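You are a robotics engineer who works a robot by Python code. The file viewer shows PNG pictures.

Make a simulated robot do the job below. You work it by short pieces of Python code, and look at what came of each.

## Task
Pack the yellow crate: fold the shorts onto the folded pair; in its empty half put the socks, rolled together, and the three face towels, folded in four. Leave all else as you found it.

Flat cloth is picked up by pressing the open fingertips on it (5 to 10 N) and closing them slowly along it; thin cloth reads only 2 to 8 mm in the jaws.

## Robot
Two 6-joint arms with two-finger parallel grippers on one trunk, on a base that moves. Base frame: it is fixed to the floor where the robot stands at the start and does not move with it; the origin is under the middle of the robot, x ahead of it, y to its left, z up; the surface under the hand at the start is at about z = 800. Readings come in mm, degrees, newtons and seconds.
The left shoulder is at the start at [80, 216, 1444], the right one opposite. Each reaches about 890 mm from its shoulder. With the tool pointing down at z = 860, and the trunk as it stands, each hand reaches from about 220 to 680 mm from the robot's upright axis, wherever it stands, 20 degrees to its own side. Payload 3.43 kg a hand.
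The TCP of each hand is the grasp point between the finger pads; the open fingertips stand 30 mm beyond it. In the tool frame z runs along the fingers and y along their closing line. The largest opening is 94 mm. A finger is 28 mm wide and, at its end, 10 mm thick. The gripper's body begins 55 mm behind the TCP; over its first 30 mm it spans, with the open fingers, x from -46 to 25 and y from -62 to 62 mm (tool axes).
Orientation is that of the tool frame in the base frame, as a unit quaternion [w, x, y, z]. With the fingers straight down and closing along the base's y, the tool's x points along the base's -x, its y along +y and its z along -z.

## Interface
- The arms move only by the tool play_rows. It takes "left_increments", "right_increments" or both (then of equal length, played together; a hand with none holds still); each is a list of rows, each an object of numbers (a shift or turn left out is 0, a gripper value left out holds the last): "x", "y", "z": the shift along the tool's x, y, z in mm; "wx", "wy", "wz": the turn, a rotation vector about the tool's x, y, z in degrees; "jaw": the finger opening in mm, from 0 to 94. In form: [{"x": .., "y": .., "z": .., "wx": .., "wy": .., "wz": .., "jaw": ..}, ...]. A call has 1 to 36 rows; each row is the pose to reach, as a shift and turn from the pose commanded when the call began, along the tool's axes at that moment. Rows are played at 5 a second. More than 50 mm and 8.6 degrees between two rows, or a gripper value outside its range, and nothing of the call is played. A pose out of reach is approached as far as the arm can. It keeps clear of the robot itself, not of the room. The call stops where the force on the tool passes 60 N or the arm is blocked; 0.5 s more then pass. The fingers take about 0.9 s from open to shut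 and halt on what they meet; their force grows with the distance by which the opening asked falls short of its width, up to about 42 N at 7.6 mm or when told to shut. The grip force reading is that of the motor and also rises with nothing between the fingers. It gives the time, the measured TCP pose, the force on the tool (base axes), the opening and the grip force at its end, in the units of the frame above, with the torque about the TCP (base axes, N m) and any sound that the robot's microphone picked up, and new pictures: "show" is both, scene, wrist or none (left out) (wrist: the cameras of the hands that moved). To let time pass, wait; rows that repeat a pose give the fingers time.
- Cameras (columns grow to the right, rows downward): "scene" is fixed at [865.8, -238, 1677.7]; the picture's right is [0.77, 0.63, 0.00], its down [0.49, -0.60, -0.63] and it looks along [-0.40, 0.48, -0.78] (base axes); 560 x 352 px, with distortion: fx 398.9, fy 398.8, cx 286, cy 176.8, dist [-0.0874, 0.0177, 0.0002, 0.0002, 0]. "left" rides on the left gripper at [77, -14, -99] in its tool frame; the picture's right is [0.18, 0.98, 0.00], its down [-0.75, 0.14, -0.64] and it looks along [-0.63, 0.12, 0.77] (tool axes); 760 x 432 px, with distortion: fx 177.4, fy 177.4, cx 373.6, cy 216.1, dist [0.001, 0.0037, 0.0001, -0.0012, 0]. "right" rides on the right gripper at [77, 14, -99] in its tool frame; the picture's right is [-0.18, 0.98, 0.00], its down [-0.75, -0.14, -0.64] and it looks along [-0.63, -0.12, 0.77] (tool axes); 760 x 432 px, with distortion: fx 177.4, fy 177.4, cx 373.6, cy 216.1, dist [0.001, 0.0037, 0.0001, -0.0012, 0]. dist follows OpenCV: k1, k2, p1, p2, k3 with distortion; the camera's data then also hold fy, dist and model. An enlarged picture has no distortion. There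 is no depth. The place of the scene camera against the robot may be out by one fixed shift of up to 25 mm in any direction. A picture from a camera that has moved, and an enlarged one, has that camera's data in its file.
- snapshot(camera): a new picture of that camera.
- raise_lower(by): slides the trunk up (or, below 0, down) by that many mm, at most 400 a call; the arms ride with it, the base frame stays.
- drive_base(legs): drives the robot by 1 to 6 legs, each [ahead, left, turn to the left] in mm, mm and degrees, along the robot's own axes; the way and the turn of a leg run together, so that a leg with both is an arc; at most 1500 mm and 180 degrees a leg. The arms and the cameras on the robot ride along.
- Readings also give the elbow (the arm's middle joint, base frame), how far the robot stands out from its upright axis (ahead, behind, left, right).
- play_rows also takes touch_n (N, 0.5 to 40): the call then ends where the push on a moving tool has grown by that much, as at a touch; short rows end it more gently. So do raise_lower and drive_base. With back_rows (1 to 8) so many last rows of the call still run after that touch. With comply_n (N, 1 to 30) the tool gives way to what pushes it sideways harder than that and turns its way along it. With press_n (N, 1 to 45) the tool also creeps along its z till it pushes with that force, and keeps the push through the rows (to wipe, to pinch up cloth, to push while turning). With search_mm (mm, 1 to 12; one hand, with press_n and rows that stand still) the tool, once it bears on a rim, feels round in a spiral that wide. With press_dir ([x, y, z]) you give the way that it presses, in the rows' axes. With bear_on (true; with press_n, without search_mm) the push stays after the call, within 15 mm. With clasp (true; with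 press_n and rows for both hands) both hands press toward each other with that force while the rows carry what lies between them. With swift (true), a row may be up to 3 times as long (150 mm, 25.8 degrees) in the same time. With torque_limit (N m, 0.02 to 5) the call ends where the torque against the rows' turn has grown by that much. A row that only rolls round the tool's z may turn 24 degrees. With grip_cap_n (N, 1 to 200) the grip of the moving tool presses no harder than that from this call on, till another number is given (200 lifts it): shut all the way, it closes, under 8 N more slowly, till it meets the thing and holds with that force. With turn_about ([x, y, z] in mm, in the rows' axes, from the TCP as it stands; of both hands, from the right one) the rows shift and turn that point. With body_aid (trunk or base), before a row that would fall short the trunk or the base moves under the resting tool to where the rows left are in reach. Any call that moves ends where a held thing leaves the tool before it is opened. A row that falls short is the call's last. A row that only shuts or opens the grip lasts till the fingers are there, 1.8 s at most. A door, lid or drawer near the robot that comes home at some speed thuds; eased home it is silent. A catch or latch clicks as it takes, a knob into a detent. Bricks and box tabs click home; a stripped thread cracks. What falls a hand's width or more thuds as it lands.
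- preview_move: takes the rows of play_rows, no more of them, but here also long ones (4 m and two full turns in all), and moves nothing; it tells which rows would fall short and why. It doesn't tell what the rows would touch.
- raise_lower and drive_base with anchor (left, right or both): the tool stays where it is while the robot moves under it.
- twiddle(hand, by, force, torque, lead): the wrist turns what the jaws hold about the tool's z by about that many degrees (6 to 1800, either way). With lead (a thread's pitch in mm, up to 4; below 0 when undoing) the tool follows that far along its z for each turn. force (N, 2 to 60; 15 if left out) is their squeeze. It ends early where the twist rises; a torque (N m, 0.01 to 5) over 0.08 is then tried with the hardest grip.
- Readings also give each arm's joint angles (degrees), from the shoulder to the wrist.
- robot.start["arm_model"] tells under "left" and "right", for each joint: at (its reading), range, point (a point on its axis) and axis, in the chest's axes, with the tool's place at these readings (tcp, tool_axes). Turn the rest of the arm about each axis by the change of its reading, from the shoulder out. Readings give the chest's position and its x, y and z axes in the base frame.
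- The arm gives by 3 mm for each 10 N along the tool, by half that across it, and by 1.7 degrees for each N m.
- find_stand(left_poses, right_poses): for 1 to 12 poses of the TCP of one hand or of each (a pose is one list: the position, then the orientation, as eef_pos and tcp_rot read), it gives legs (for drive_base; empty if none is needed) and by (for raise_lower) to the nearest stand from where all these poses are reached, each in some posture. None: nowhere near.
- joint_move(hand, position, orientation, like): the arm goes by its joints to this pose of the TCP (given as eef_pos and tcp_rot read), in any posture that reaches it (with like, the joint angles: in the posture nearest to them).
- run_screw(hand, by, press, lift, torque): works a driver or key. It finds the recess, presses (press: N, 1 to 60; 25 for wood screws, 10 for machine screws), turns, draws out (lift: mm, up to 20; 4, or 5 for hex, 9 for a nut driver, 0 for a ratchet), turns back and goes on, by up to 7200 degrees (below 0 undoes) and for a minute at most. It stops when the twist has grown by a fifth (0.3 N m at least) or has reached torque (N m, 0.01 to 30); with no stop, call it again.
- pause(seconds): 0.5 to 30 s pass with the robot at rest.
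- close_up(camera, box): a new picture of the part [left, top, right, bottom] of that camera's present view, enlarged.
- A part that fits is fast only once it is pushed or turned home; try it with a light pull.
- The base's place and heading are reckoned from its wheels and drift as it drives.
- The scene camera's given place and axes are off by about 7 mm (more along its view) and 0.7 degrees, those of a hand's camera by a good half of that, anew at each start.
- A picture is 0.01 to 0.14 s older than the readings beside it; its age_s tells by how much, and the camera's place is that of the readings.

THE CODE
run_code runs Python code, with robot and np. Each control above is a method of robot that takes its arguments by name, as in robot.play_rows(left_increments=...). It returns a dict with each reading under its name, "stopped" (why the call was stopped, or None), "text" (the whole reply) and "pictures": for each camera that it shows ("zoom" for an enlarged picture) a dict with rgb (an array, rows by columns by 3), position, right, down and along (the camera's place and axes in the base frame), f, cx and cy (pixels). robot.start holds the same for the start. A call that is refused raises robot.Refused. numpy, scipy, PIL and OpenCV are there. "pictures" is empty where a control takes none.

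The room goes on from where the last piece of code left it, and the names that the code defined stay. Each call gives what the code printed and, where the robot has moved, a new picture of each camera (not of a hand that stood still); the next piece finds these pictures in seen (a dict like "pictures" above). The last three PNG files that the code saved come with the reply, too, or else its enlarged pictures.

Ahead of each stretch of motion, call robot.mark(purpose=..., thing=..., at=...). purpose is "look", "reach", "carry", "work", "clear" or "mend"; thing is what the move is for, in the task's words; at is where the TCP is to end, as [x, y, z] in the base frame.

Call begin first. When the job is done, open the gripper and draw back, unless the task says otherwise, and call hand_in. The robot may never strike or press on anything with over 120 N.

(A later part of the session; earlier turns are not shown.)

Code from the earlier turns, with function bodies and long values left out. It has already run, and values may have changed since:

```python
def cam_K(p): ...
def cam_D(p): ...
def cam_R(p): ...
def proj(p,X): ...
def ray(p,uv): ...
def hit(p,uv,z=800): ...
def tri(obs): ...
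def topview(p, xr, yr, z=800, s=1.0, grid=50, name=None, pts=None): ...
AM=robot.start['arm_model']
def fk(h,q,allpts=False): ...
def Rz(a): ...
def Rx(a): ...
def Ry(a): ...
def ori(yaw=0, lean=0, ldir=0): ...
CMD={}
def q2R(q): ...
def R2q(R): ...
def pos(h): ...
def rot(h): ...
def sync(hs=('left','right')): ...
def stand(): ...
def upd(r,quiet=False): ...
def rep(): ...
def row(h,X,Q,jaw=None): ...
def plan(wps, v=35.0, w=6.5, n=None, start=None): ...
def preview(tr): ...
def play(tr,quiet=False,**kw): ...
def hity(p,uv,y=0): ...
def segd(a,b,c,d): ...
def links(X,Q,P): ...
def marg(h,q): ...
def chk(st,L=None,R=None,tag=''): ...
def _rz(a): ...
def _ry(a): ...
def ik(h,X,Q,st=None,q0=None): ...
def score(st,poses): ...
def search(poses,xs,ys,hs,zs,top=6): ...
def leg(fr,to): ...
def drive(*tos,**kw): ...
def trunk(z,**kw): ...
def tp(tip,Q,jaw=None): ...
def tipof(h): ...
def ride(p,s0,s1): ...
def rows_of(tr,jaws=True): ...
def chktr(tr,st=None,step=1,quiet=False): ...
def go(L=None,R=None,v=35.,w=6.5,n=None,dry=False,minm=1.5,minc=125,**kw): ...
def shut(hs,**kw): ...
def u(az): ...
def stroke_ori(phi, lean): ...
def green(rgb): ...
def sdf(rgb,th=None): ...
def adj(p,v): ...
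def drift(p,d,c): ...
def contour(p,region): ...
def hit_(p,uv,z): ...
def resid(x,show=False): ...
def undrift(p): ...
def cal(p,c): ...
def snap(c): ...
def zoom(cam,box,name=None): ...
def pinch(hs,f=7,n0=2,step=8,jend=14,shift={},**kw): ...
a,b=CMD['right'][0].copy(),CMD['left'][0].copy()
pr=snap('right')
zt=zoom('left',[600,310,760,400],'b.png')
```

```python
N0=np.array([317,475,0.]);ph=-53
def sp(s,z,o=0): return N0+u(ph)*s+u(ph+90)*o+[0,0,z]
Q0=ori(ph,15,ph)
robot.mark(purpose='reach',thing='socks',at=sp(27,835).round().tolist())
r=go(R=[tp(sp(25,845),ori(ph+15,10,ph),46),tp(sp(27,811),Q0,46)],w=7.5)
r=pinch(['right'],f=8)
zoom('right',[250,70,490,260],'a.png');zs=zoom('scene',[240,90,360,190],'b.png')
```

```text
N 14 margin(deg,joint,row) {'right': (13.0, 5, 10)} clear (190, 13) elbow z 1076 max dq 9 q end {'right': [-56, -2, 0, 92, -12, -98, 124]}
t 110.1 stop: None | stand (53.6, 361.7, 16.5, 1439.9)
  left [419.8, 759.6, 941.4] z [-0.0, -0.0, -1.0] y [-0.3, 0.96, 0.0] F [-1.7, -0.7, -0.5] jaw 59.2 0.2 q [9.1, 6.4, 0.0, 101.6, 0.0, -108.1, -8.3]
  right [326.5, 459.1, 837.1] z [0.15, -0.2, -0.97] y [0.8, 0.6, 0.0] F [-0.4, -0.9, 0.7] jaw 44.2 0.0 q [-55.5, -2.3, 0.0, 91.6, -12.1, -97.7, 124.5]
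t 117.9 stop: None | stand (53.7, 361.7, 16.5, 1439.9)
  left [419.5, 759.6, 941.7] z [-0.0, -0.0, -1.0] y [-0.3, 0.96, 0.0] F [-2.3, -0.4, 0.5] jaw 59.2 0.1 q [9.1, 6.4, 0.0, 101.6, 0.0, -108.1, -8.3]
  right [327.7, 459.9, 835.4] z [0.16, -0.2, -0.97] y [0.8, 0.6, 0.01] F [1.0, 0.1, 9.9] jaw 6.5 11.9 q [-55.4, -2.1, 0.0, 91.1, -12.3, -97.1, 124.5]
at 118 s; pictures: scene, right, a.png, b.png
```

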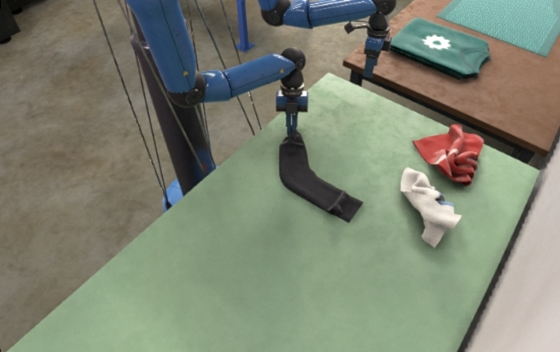

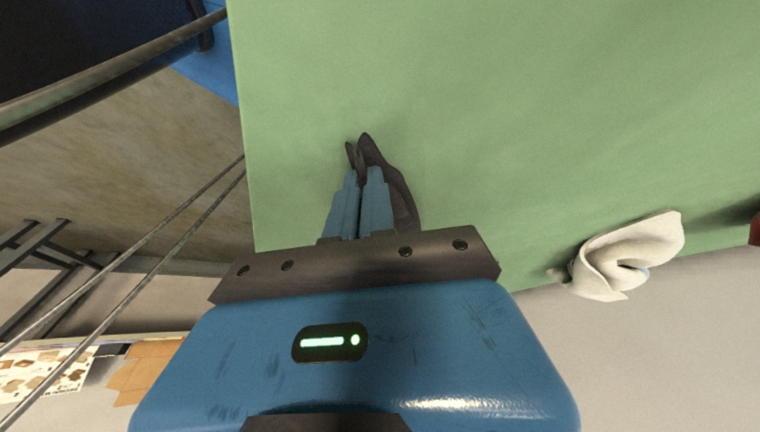

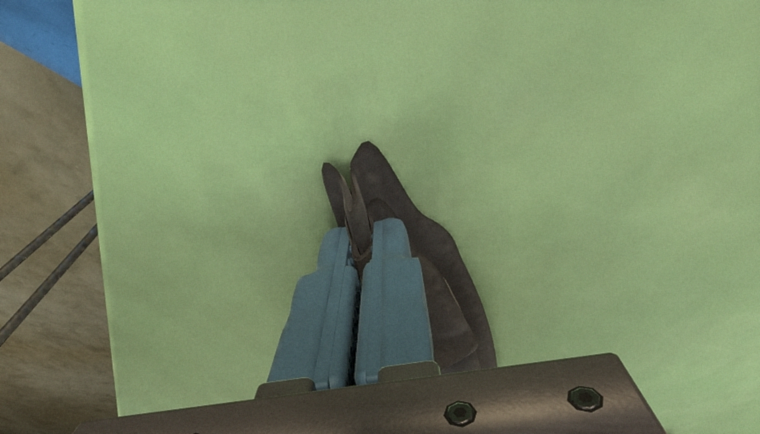

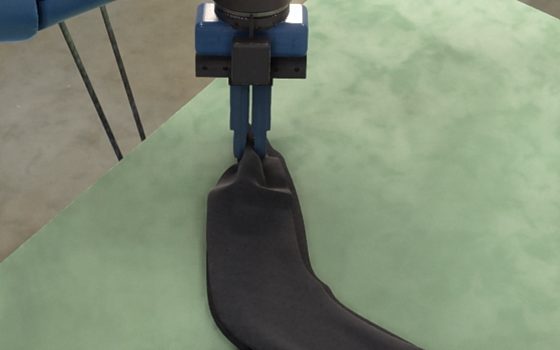

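```python
robot.mark(purpose='work',thing='socks',at=sp(120,840).round().tolist())
r=go(R=[tp(sp(33,832),ori(ph,-10,ph)),tp(sp(58,848),ori(ph,-38,ph)),tp(sp(94,826),ori(ph,-60,ph))],v=20,w=6)
zoom('right',[220,50,520,260],'a.png');zs=zoom('scene',[240,90,380,200],'b.png');zoom('left',[0,60,200,220],'c.png');
```

```text
N 14 margin(deg,joint,row) {'right': (13.1, 5, 13)} clear (199, 0) elbow z 1076 max dq 7 q end {'right': [5, -3, 0, 75, 53, -102, 61]}
t 121.2 stop: None | stand (53.6, 361.7, 16.5, 1439.9)
  left [419.6, 759.8, 941.4] z [-0.0, -0.0, -1.0] y [-0.3, 0.96, -0.0] F [-3.0, -0.5, 0.2] jaw 59.2 0.1 q [9.1, 6.4, 0.0, 101.5, 0.0, -108.1, -8.3]
  right [390.0, 377.1, 838.2] z [-0.52, 0.69, -0.49] y [0.8, 0.6, -0.0] F [0.9, 0.7, 2.6] jaw 6.5 11.8 q [5.9, -2.1, 0.0, 73.3, 52.7, -102.1, 60.4]
at 121 s; pictures: scene, right, a.png, b.png, c.png
```

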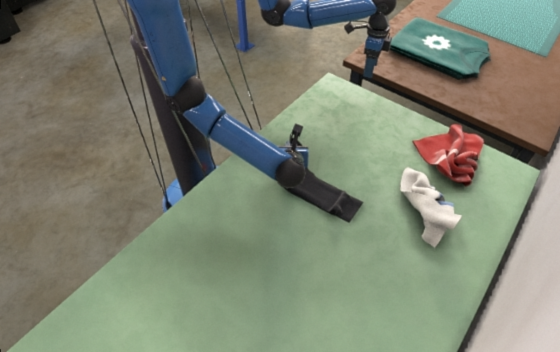

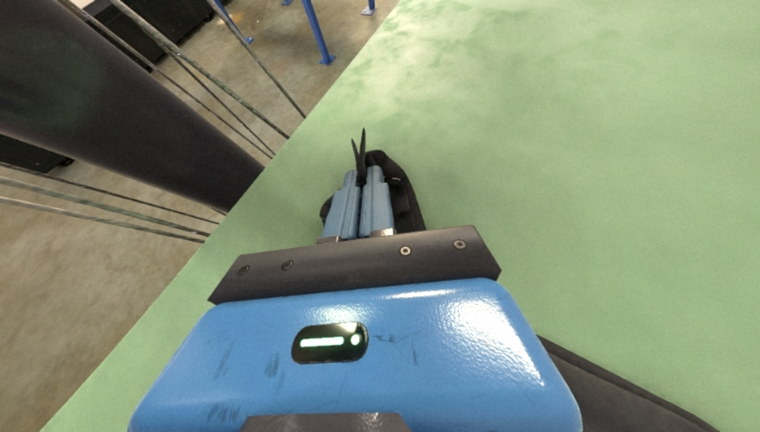

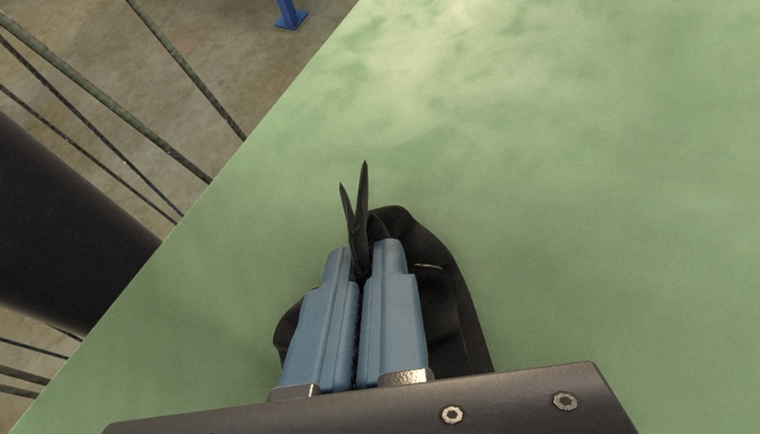

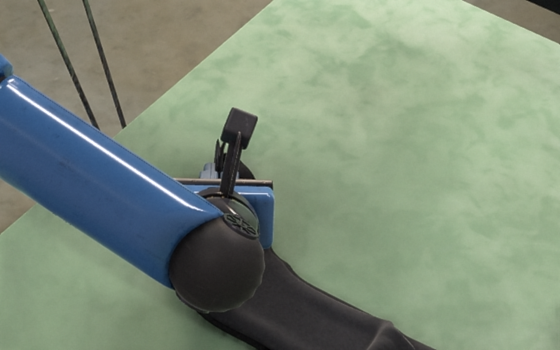

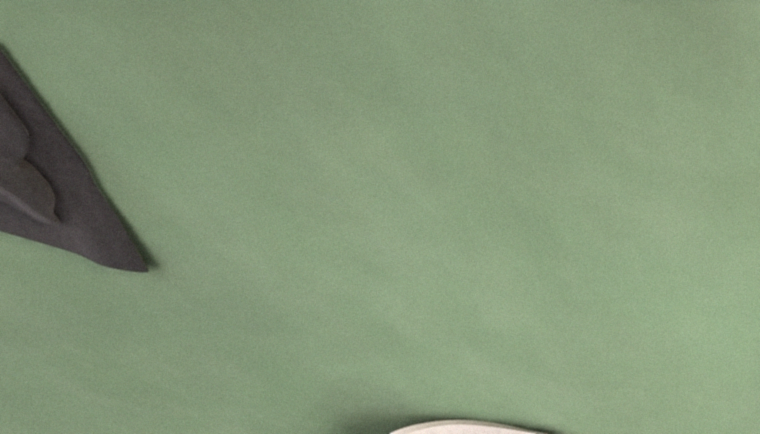

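```python
a,Q=CMD['right'][0].copy(),CMD['right'][1]
go(R=[(a+u(ph)*4,None,44)],n=4,quiet=True)
r=go(R=[(a-Q[:,2]*35+[0,0,5],None,50),tp(sp(75,880),stroke_ori(ph,0),50)],w=7.8)
zr=zoom('right',[220,50,520,260],'a.png');zs=zoom('scene',[240,90,380,200],'b.png');topview(snap('right'),(260,560),(220,560),z=810,s=2.4,name='c.png');
```

```text
N 16 margin(deg,joint,row) {'right': (0.3, 5, 7)} clear (286, 15) elbow z 1076 max dq 5 q end {'right': [-38, -10, 0, 113, 0, -104, 17]}
N 16 margin(deg,joint,row) {'right': (0.3, 5, 7)} clear (286, 15) elbow z 1076 max dq 5 q end {'right': [-38, -10, 0, 113, 0, -104, 17]}
Traceback (most recent call last):
  File "code51", line 4, in <module>
    r=go(R=[(a-Q[:,2]*35+[0,0,5],None,50),tp(sp(75,880),stroke_ori(ph,0),50)],w=7.8)
  File "code26", line 25, in go
    if m<minm or c<minc: chktr(tr);raise Exception('not played: margin %.1f clear %.0f'%(m,c))
                                   ^^^^^^^^^^^^^^^^^^^^^^^^^^^^^^^^^^^^^^^^^^^^^^^^^^^^^^^^^^^
Exception: not played: margin 0.3 clear 286
at 123 s; pictures: scene, right
```

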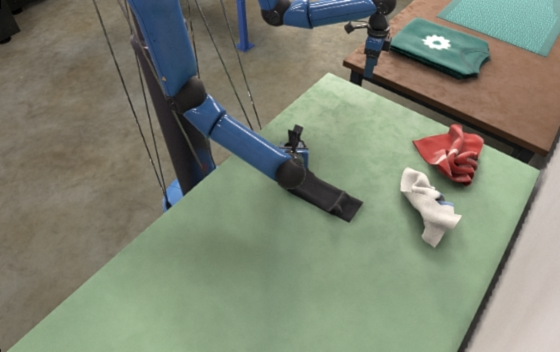

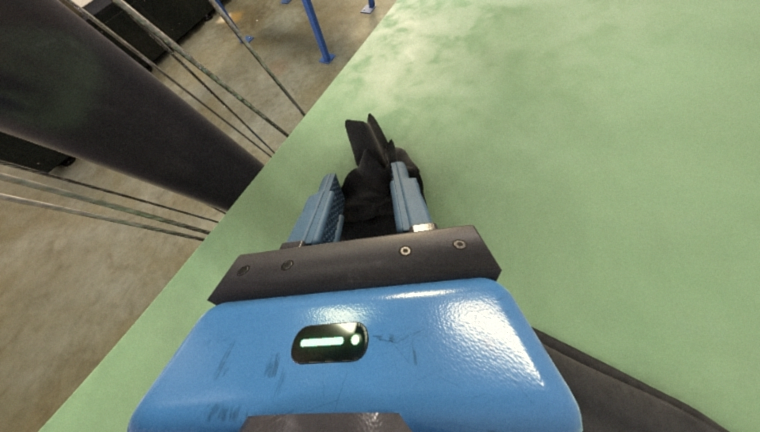

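```python
go(R=[(a-Q[:,2]*28+[0,0,3],None,50)],quiet=True)
trunk(1490)
r=go(R=[tp(sp(70,880),stroke_ori(ph,10),50)],w=7.8)
zr=zoom('right',[220,50,520,260],'a.png');zs=zoom('scene',[240,90,380,200],'b.png');topview(snap('right'),(260,560),(220,560),z=810,s=2.4,name='c.png');
```

```text
t 125.1 stop: None | stand (53.6, 361.6, 16.5, 1490.0)
  left [420.0, 759.5, 991.1] z [-0.0, -0.0, -1.0] y [-0.3, 0.96, -0.0] F [-2.0, 0.7, -0.4] jaw 59.2 0.0 q [9.1, 6.4, 0.0, 101.5, 0.0, -108.1, -8.3]
  right [404.5, 358.4, 903.5] z [-0.52, 0.69, -0.5] y [0.8, 0.6, -0.01] F [-0.1, -0.3, -0.6] jaw 49.6 0.1 q [9.6, -1.4, 0.0, 75.8, 51.5, -106.6, 60.8]
N 16 margin(deg,joint,row) {'right': (7.5, 5, 4)} clear (244, 15) elbow z 1126 max dq 5 q end {'right': [-46, -7, 0, 101, -9, -98, 24]}
t 128.6 stop: None | stand (53.6, 361.6, 16.5, 1490.0)
  left [419.9, 759.5, 991.7] z [-0.0, -0.0, -1.0] y [-0.3, 0.96, 0.0] F [-2.1, 0.7, -0.5] jaw 59.2 0.2 q [9.1, 6.4, 0.0, 101.6, 0.0, -108.1, -8.3]
  right [355.5, 422.7, 909.7] z [0.11, -0.14, -0.98] y [-0.59, 0.78, -0.18] F [-1.8, -0.5, -0.8] jaw 49.6 0.0 q [-46.1, -7.4, 0.0, 101.4, -9.5, -98.4, 24.4]
at 129 s; pictures: scene, right, left, a.png, b.png, c.png
```

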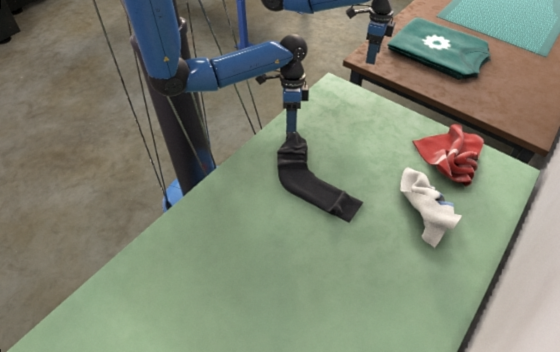

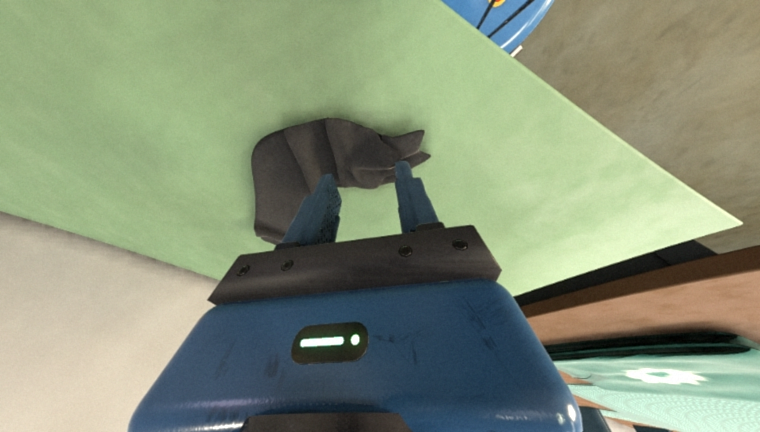

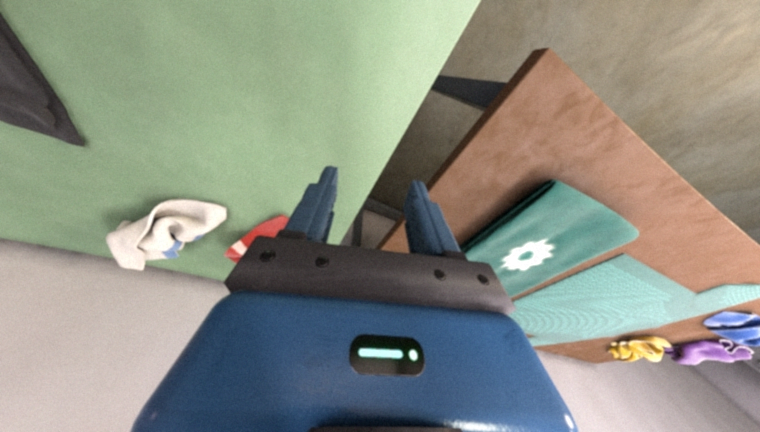

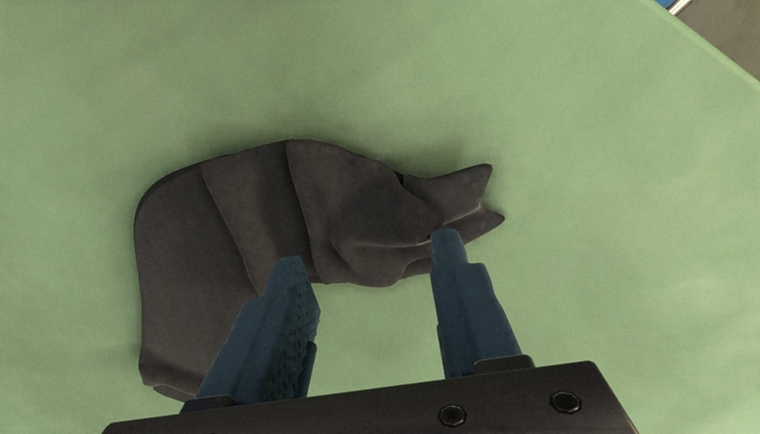

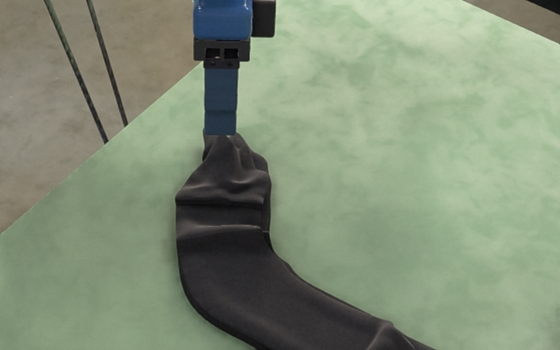

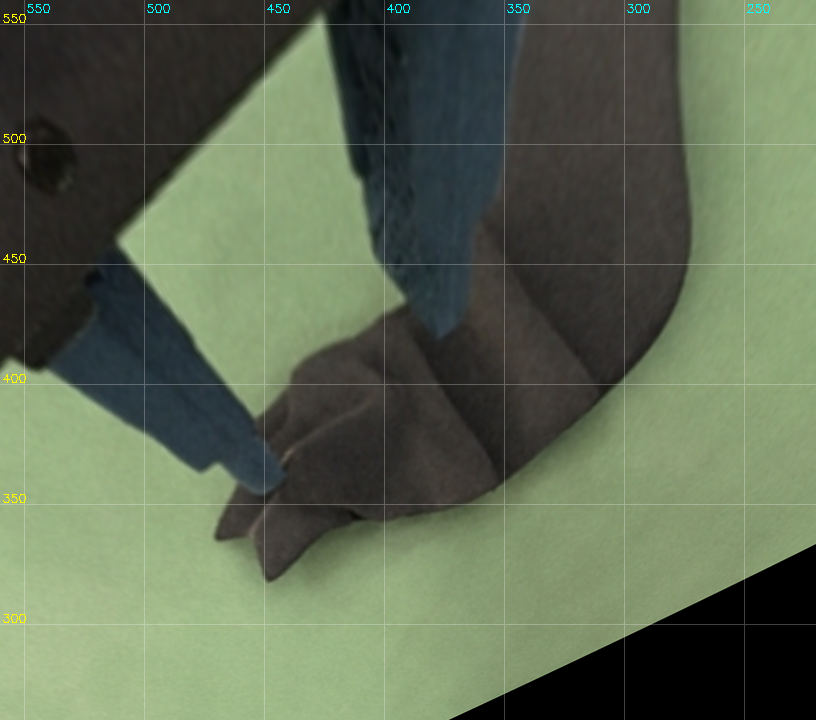

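```python
Q0=ori(ph,38,ph)
robot.mark(purpose='mend',thing='socks',at=sp(30,835).round().tolist())
r=go(R=[tp(sp(35,850,2),ori(ph+20,30,ph),52),tp(sp(52,813,2),Q0,52)],w=7.8)
r=pinch(['right'],f=7)
zoom('right',[250,70,490,260],'a.png');zs=zoom('scene',[240,90,360,190],'b.png')
```

```text
N 14 margin(deg,joint,row) {'right': (12.8, 5, 9)} clear (162, 9) elbow z 1126 max dq 10 q end {'right': [-63, 9, 0, 62, -27, -98, 135]}
off by right [-7.7  8.5 55.8]
t 130.4 stop: None | stand (53.6, 361.7, 16.5, 1490.0)
  left [420.0, 759.8, 991.5] z [-0.0, -0.0, -1.0] y [-0.3, 0.96, -0.0] F [-2.2, 0.7, -0.5] jaw 59.2 0.1 q [9.1, 6.4, 0.0, 101.6, 0.0, -108.1, -8.3]
  right [331.1, 457.9, 892.4] z [0.29, -0.3, -0.91] y [0.23, 0.94, -0.24] F [0.5, -0.8, -0.5] jaw 49.6 0.0 q [-60.1, -0.2, 0.0, 88.2, -20.9, -101.1, 85.9]
t 134.1 stop: None | stand (53.6, 361.7, 16.5, 1490.0)
  left [420.0, 759.6, 991.7] z [-0.0, -0.0, -1.0] y [-0.3, 0.96, 0.0] F [-2.1, 0.7, -0.5] jaw 59.2 0.1 q [9.1, 6.4, 0.0, 101.6, 0.0, -108.1, -8.3]
  right [340.2, 448.3, 863.8] z [0.29, -0.3, -0.91] y [0.23, 0.94, -0.24] F [-0.7, 0.8, -0.5] jaw 0.0 32.1 q [-58.2, -0.4, 0.0, 83.1, -20.9, -95.6, 85.9]
at 134 s; pictures: scene, right, a.png, b.png
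```

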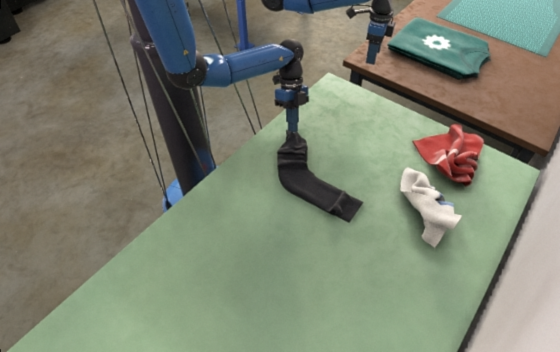

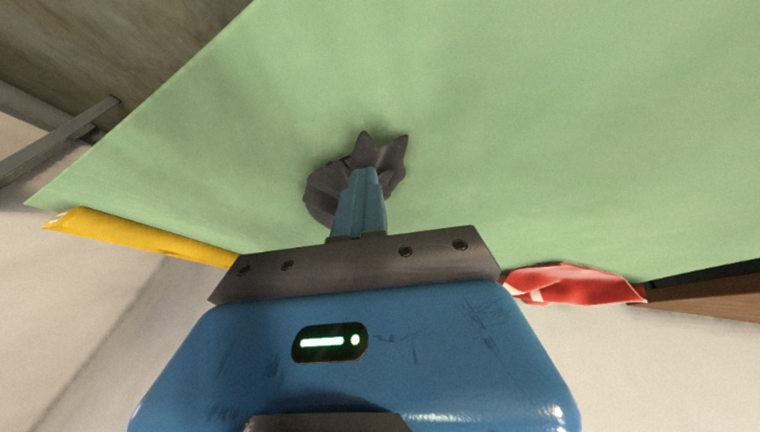

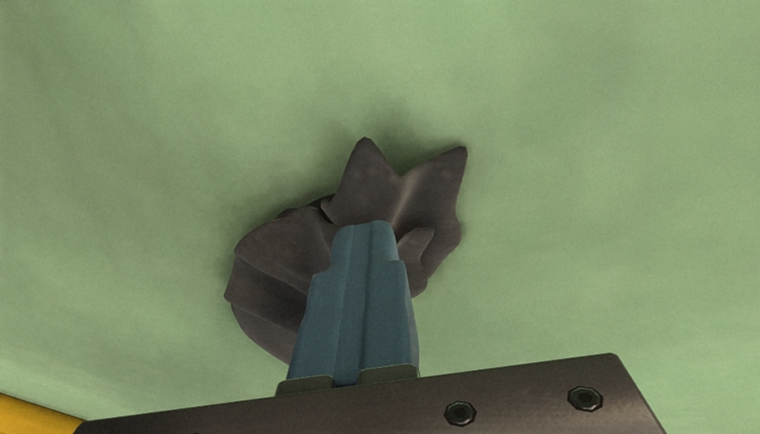

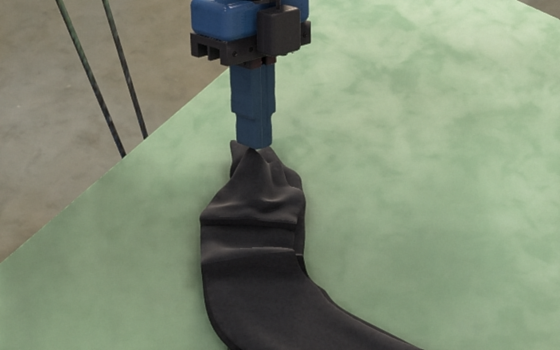

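```python
class Short(Exception): pass
def play(tr,quiet=False,soft=False,**kw):
    N=len(next(iter(tr.values())));k=int(np.ceil(N/36));c=int(np.ceil(N/k));bad=None
    for i in range(0,N,c):
        t={h:L[i:i+c] for h,L in tr.items()}
        r=robot.play_rows(**rows_of(t),**kw);upd(r,True)
        sh=[l for l in r['text'].split('\n') if 'out of reach' in l or 'short by' in l or 'sound' in l or 'heard' in l]
        if sh: print(sh)
        off=any(np.linalg.norm(pos(h)-L[-1][0])>10 for h,L in t.items())
        for h,L in t.items():
            CMD[h]=list(L[-1])
            if r['stopped'] or 'press_n' in kw or off: sync([h])
        if r['stopped'] or (off and 'press_n' not in kw): bad=r['stopped'] or 'fell short';break
    if not quiet or bad: rep()
    if bad and not soft: raise Short(bad)
    return r
def pv(tr):
    N=len(next(iter(tr.values())));k=int(np.ceil(N/36))
    t={h:(L[k-1::k] if N%k==0 else L[k-1::k]+[L[-1]])[-36:] for h,L in tr.items()}
    return robot.preview_move(**rows_of(t))['text']
def go(L=None,R=None,v=35.,w=6.5,n=None,dry=False,minm=1.5,minc=125,force=False,**kw):
    wps={}
    if L: wps['left']=L
    if R: wps['right']=R
    tr=plan(wps,v,w,n);m,c=chktr(tr,quiet=kw.get('quiet',False));t=pv(tr)
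    if dry: print(t);return tr
    if m<minm or c<minc or ('every row is in reach' not in t and not force): chktr(tr);print(t);raise Exception('not played: margin %.1f clear %.0f'%(m,c))
    return play(tr,**kw)
for l in (38,30,24):
    go(R=[tp(sp(40,845,2),ori(ph+20,l-4,ph),52),tp(sp(52,813,2),ori(ph,l,ph),52)],w=7.8,dry=True)
```

```text
N 8 margin(deg,joint,row) {'right': (12.6, 5, 3)} clear (164, 3) elbow z 1128 max dq 8 q end {'right': [-63, 9, 0, 62, -27, -98, 135]}
right hand would fall short: row 3, 4, 5, 6, 7, 8 (row 3: the arm would meet the robot's body; short by 6.0 mm and 9.0 degrees; no clear posture reaches the last pose from here; it does with the base 0.0 mm ahead and 100.0 to the left; it does with the tool turned by [4.0, 13.0, -6.0] degrees about the base axes; with body_aid the robot looks for a place from which the rows are in reach)
N 7 margin(deg,joint,row) {'right': (15.3, 5, 3)} clear (176, 3) elbow z 1128 max dq 9 q end {'right': [-59, 4, 0, 71, -23, -95, 131]}
right hand would fall short: row 3, 4, 5, 6, 7 (row 3: the arm would meet the robot's body; short by 1.0 mm and 4.0 degrees; the last pose is in reach with the trunk moved by -100.0 mm; with body_aid the robot looks for a place from which the rows are in reach)
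N 7 margin(deg,joint,row) {'right': (17.6, 5, 2)} clear (188, 1) elbow z 1127 max dq 9 q end {'right': [-57, 1, 0, 77, -19, -93, 128]}
every row is in reach
at 134 s; pictures: scene
```

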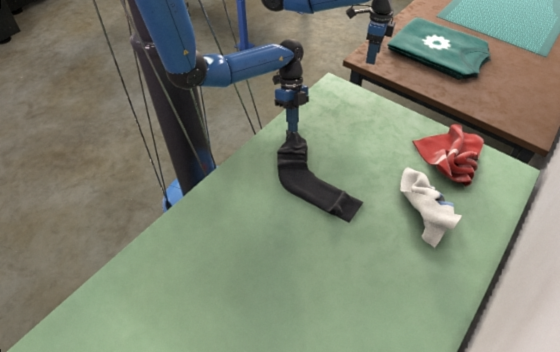

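```python
def marg(h,q):
    r=np.array(AM[h]['range']);m=np.minimum(q-r[:,0],r[:,1]-q);m[2]=99;m[3]=min(q[3]-12,147-q[3]);m[0]=min(q[0]+60,107-q[0]);return m.min(),int(m.argmin())
rp=[(None,tp(sp(52,808),ori(ph,38,ph))),(None,tp(sp(140,840),ori(ph,-65,ph)))]
rp+=[(None,tp((x,y,z),stroke_ori(p_,l))) for (x,y,p_) in((375,400,-53),(420,350,-25),(430,350,-5)) for l,z in((50,825),(0,860),(-60,840))]
best=search(rp,(-120,-80,-40,0,40),range(300,640,30),range(10,45,5),(1440,1470,1500),top=10)
for p in rp: chk(best,*p)
```

```text
3.8 (40, 330, 40, 1500)
1.9 (40, 390, 35, 1500)
1.6 (40, 360, 40, 1500)
1.4 (40, 300, 35, 1470)
1.1 (40, 300, 30, 1470)
0.8 (40, 330, 30, 1470)
0.7 (40, 480, 30, 1500)
0.6 (40, 420, 35, 1500)
0.6 (40, 360, 25, 1470)
0.1 (40, 360, 35, 1500)
 r: [-46, 2, 68, -24, -99, 142] e0 m14(j0) elb[243, 265, 1139] | 
 r: [45, 0, 58, 45, -107, 42] e0 m8(j5) elb[280, 213, 1138] | 
 r: [-45, 3, 63, -32, -105, 51] e0 m10(j5) elb[244, 270, 1140] | 
 r: [-14, -20, 107, 0, -87, 17] e0 m28(j5) elb[188, 146, 1146] | 
 r: [35, -7, 70, 48, -100, -40] e0 m15(j5) elb[233, 216, 1136] | 
 r: [-45, -16, 81, -46, -89, 31] e0 m15(j0) elb[234, 153, 1141] | 
 r: [3, -20, 108, 0, -87, -28] e0 m28(j5) elb[167, 162, 1147] | 
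 r: [33, 13, 46, 30, -111, -61] e0 m4(j5) elb[355, 231, 1155] | 
 r: [-46, -24, 87, -53, -73, 22] e0 m14(j0) elb[231, 101, 1155] | 
 r: [5, -19, 107, 0, -88, -50] e0 m27(j5) elb[172, 168, 1145] | 
 r: [24, 25, 25, 19, -108, -73] e0 m7(j5) elb[421, 270, 1189] |
at 134 s; pictures: none, as the robot has not moved
```

```python
rp=[(None,tp(sp(52,808),ori(ph,38,ph))),(None,tp(sp(140,840),ori(ph,-65,ph)))]
rp+=[(None,tp((x,y,z),stroke_ori(p_,l))) for (x,y,p_) in((375,400,-53),(405,365,-45)) for l,z in((52,825),(0,860),(-60,840))]
best=search(rp,(-90,-60,-30,0,30),range(300,500,20),range(15,45,5),(1470,1490,1505),top=8)
for p in rp: chk(best,*p)
```

```text
13.0 (0, 300, 40, 1505)
12.4 (0, 320, 30, 1490)
12.3 (0, 320, 35, 1505)
12.2 (0, 300, 35, 1490)
12.2 (-30, 300, 30, 1470)
12.2 (0, 300, 35, 1505)
12.0 (0, 300, 30, 1490)
12.0 (30, 300, 40, 1505)
 r: [-40, 9, 58, -27, -94, 138] e0 m20(j0) elb[215, 275, 1152] | 
 r: [39, 9, 46, 48, -101, 43] e0 m14(j5) elb[291, 188, 1152] | 
 r: [-40, 11, 49, -36, -100, 50] e0 m15(j5) elb[218, 293, 1157] | 
 r: [-11, -12, 100, 0, -88, 14] e0 m27(j5) elb[175, 155, 1143] | 
 r: [30, 1, 60, 51, -96, -38] e0 m19(j5) elb[241, 193, 1143] | 
 r: [-36, 2, 61, -42, -95, 40] e0 m20(j5) elb[211, 235, 1144] | 
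 r: [-1, -13, 101, 0, -88, -4] e0 m27(j5) elb[167, 157, 1143] | 
 r: [34, 10, 49, 43, -102, -48] e0 m13(j5) elb[298, 196, 1155] |
at 134 s; pictures: none, as the robot has not moved
```

```python
r=drive((0,310,33))
tr=go(R=[tp(sp(25,850,2),ori(ph+5,36,ph),52)],w=7.8)
pr=snap('right');topview(pr,(260,520),(260,560),z=806,s=2.4,name='a.png');topview(zoom('scene',[240,90,380,200]),(260,520),(260,560),z=806,s=2.4,name='b.png');
```

```text
t 136.1 stop: None | stand (-3.8, 309.5, 32.5, 1490.0)
  left [239.0, 793.4, 992.1] z [-0.0, -0.0, -1.0] y [-0.55, 0.83, 0.0] F [-1.4, -1.2, -0.9] jaw 59.2 0.1 q [9.1, 6.4, 0.0, 101.6, 0.0, -108.1, -8.3]
  right [249.2, 472.5, 864.2] z [0.36, -0.21, -0.91] y [-0.04, 0.97, -0.24] F [-0.2, -1.4, -0.7] jaw 0.0 33.0 q [-58.2, -0.4, 0.0, 83.1, -20.9, -95.6, 85.9]
N 9 margin(deg,joint,row) {'right': (2.3, 0, 0)} clear (193, 0) elbow z 1128 max dq 6 q end {'right': [-47, 10, 0, 69, -26, -103, 127]}
t 138.5 stop: None | stand (-3.6, 309.6, 32.5, 1490.0)
  left [239.4, 794.2, 991.6] z [-0.0, -0.0, -1.0] y [-0.55, 0.83, -0.0] F [-1.4, -2.0, 0.4] jaw 59.2 0.0 q [9.1, 6.4, 0.0, 101.6, 0.0, -108.1, -8.3]
  right [323.7, 471.1, 873.7] z [0.35, -0.47, -0.81] y [0.75, 0.66, -0.05] F [0.3, -1.8, -1.6] jaw 53.0 0.1 q [-47.3, 9.8, 0.0, 68.7, -26.2, -103.4, 127.5]
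at 139 s; pictures: scene, right, left, a.png, b.png
```

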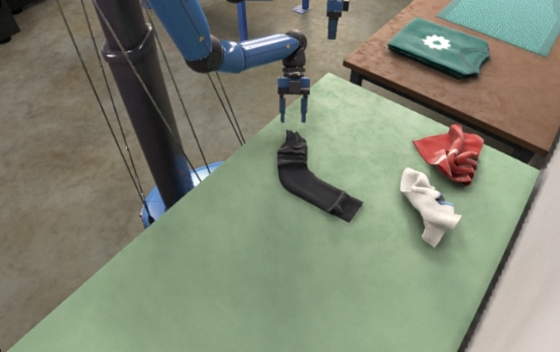

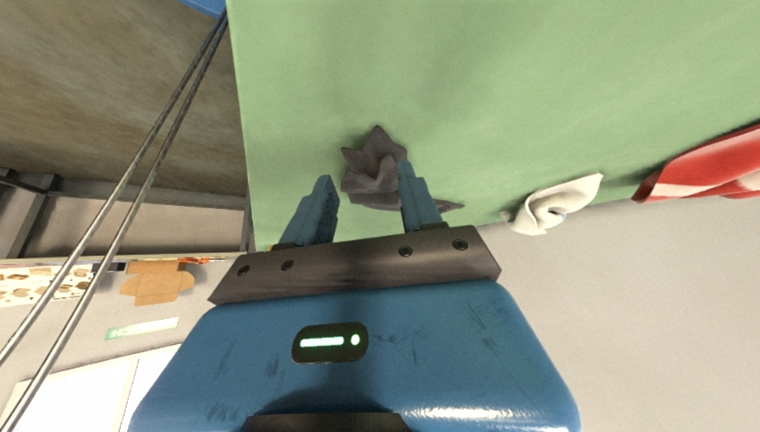

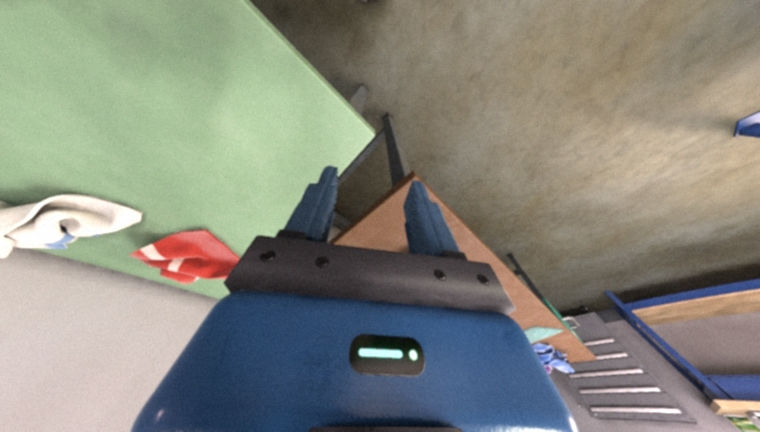

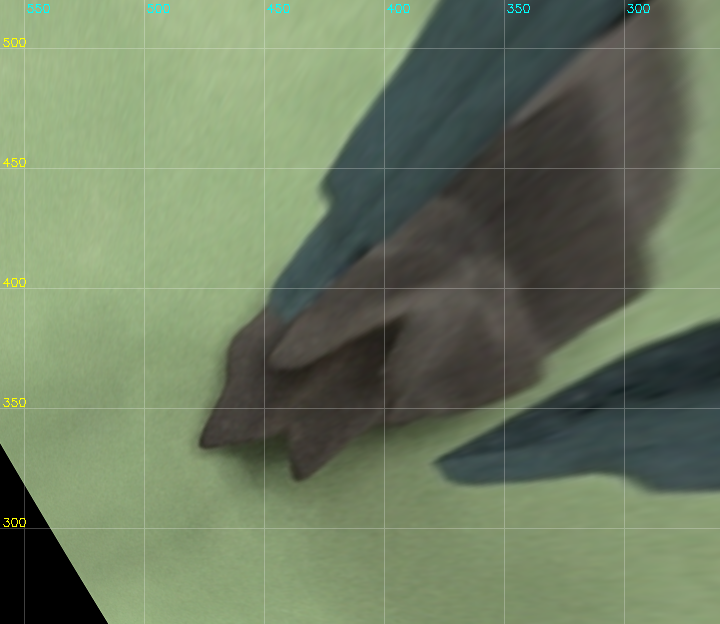

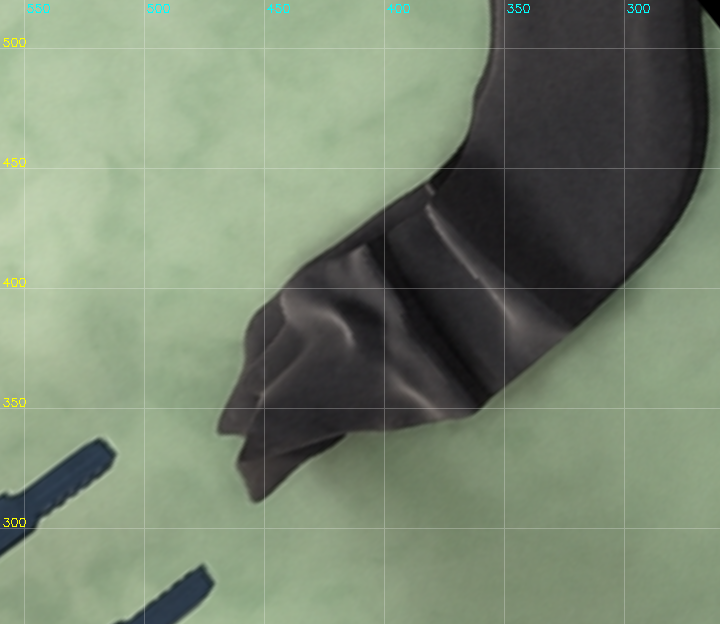

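```python
robot.mark(purpose='reach',thing='socks',at=sp(33,835).round().tolist())
r=go(R=[tp(sp(52,812,1),ori(ph,38,ph),52)],v=20)
r=pinch(['right'],f=7)
zoom('right',[250,70,490,260],'a.png');zs=zoom('scene',[240,90,360,190],'b.png')
```

```text
N 4 margin(deg,joint,row) {'right': (12.7, 5, 0)} clear (224, 0) elbow z 1134 max dq 3 q end {'right': [-45, 10, 0, 60, -28, -96, 134]}
t 140.3 stop: None | stand (-3.6, 309.6, 32.5, 1490.0)
  left [239.5, 794.2, 991.6] z [-0.0, -0.0, -1.0] y [-0.55, 0.83, -0.0] F [-1.4, -2.1, 0.4] jaw 59.2 0.1 q [9.1, 6.4, 0.0, 101.6, 0.0, -108.1, -8.3]
  right [338.2, 448.4, 835.4] z [0.37, -0.49, -0.79] y [0.79, 0.61, -0.0] F [-0.1, -2.1, -2.6] jaw 53.0 0.1 q [-45.3, 10.2, 0.0, 59.9, -28.1, -96.3, 134.2]
t 148.5 stop: None | stand (-3.6, 309.6, 32.5, 1490.1)
  left [238.7, 794.0, 991.9] z [-0.0, -0.0, -1.0] y [-0.55, 0.83, -0.0] F [-2.7, -1.6, 0.0] jaw 59.2 0.0 q [9.1, 6.4, 0.0, 101.6, 0.0, -108.1, -8.3]
  right [341.8, 446.9, 833.6] z [0.38, -0.49, -0.78] y [0.8, 0.6, 0.01] F [-0.3, 0.0, 7.3] jaw 6.5 15.8 q [-44.8, 10.4, 0.0, 59.1, -28.5, -95.6, 134.4]
at 149 s; pictures: scene, right, a.png, b.png
```

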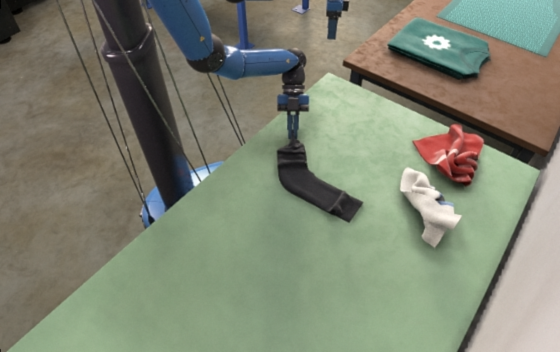

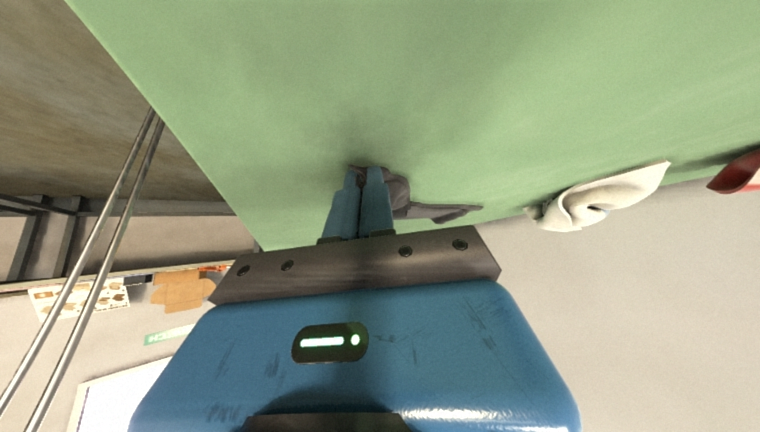

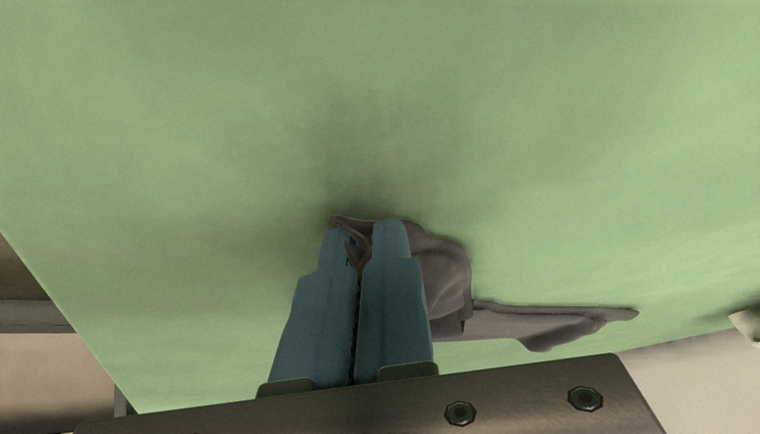

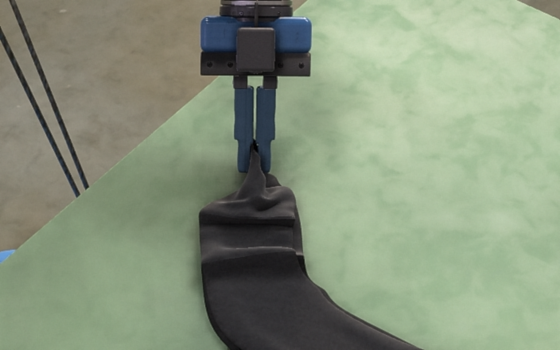

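```python
robot.mark(purpose='work',thing='socks',at=sp(175,845).round().tolist())
r=go(R=[tp(sp(55,850,1),ori(ph,12,ph)),tp(sp(78,892,1),ori(ph,-25,ph))],v=20,w=6)
zoom('right',[220,30,520,260],'a.png');zs=zoom('scene',[230,70,390,200],'b.png')
```

```text
N 13 margin(deg,joint,row) {'right': (15.9, 0, 0)} clear (257, 0) elbow z 1126 max dq 8 q end {'right': [-1, -10, 0, 102, 25, -94, 88]}
t 151.5 stop: None | stand (-3.6, 309.6, 32.5, 1490.0)
  left [239.5, 794.2, 991.7] z [-0.0, -0.0, -1.0] y [-0.55, 0.83, 0.0] F [-1.7, -1.5, 1.1] jaw 59.2 0.0 q [9.1, 6.4, 0.0, 101.6, 0.0, -108.1, -8.3]
  right [373.1, 401.0, 914.9] z [-0.26, 0.33, -0.91] y [0.8, 0.6, -0.01] F [0.2, -0.4, -1.1] jaw 6.1 15.5 q [-0.6, -9.7, 0.0, 101.7, 25.1, -93.9, 87.5]
at 152 s; pictures: scene, right, a.png, b.png
```

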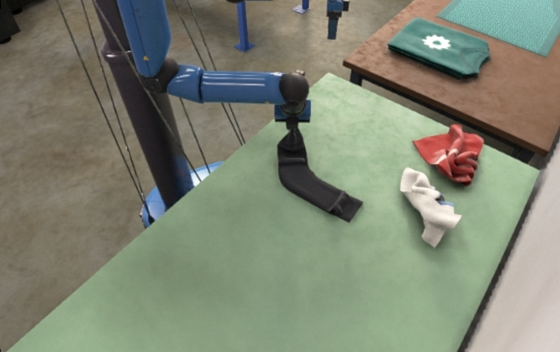

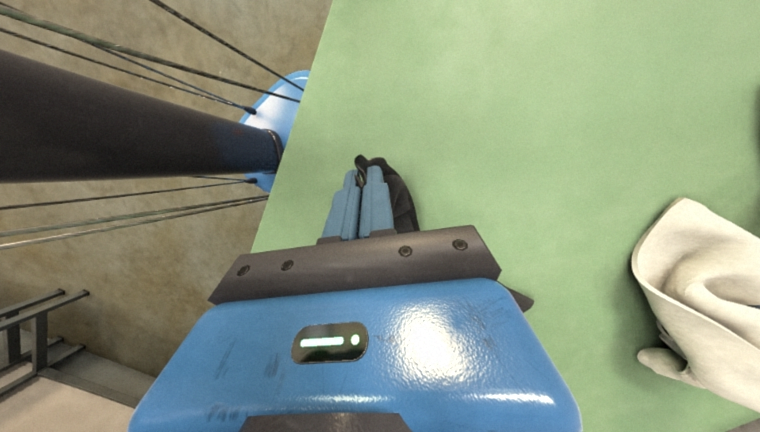

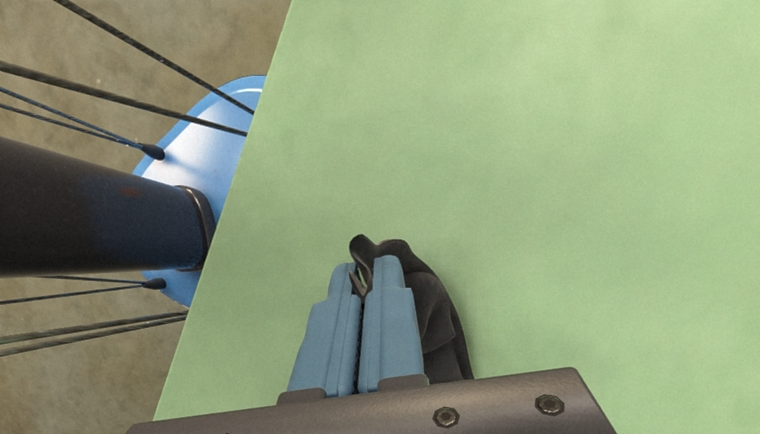

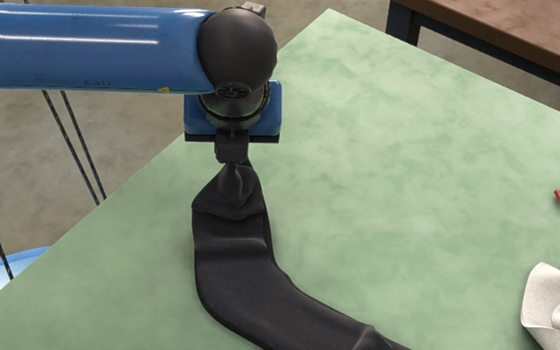

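```python
r=go(R=[tp(sp(118,882,1),ori(ph,-50,ph)),tp(sp(148,858,1),ori(ph,-66,ph)),tp(sp(160,836,1),ori(ph,-68,ph))],v=18,w=6)
zoom('right',[220,30,520,260],'a.png');zs=zoom('scene',[230,90,390,220],'b.png')
```

```text
N 10 margin(deg,joint,row) {'right': (10.1, 5, 6)} clear (431, 0) elbow z 1126 max dq 13 q end {'right': [32, 18, 0, 32, 49, -101, 39]}
t 154.0 stop: None | stand (-3.6, 309.6, 32.5, 1490.1)
  left [239.3, 794.1, 991.7] z [-0.0, -0.0, -1.0] y [-0.55, 0.83, -0.0] F [-1.6, -1.5, 1.1] jaw 59.2 0.1 q [9.1, 6.4, 0.0, 101.6, 0.0, -108.1, -8.3]
  right [430.7, 323.5, 842.8] z [-0.56, 0.74, -0.37] y [0.8, 0.6, -0.0] F [0.7, -0.2, 1.5] jaw 6.1 15.1 q [32.5, 19.2, 0.0, 28.5, 48.6, -99.4, 37.1]
at 154 s; pictures: scene, right, a.png, b.png
```

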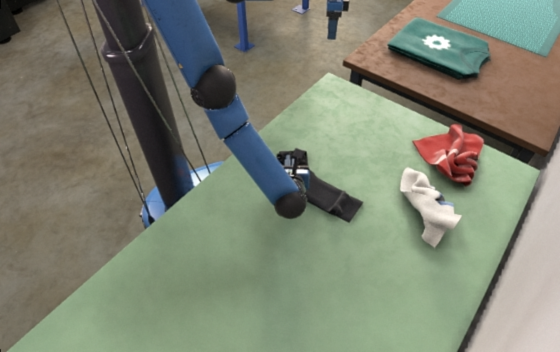

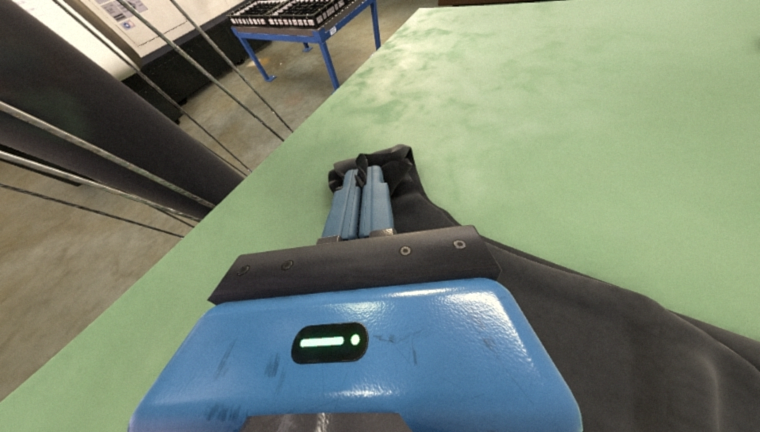

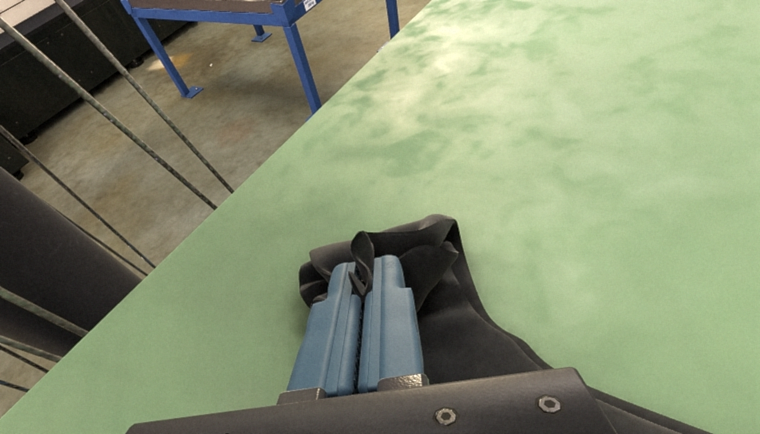

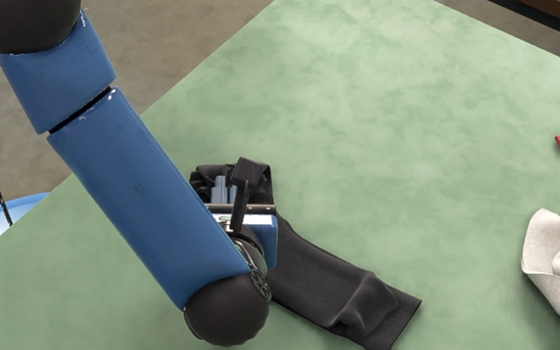

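```python
a,Q=CMD['right'][0].copy(),CMD['right'][1]
go(R=[(a+u(ph)*5,None,36)],n=4,quiet=True)
r=go(R=[(a-Q[:,2]*22+[0,0,10],None,40),tp(sp(160,885),ori(ph+35,-38,ph),55),tp(sp(120,880),stroke_ori(ph,8),70)],w=7.8)
zr=zoom('right',[220,50,520,260],'a.png');zs=zoom('scene',[240,110,380,220],'b.png');topview(snap('right'),(280,580),(220,520),z=812,s=2.4,name='c.png');
```

```text
N 18 margin(deg,joint,row) {'right': (6.1, 5, 3)} clear (380, 17) elbow z 1126 max dq 12 q end {'right': [-18, -9, 0, 103, -8, -96, 13]}
t 162.4 stop: None | stand (-3.6, 309.6, 32.5, 1490.0)
  left [239.6, 794.1, 991.7] z [-0.0, -0.0, -1.0] y [-0.55, 0.83, 0.0] F [-1.6, -1.4, 1.2] jaw 59.2 0.1 q [9.1, 6.4, 0.0, 101.6, 0.0, -108.1, -8.3]
  right [387.4, 380.3, 904.9] z [0.07, -0.11, -0.99] y [-0.6, 0.79, -0.13] F [-0.8, 0.3, -1.0] jaw 71.1 0.0 q [-17.8, -8.9, 0.0, 102.3, -7.2, -95.5, 12.8]
at 162 s; pictures: scene, right, a.png, b.png, c.png
```

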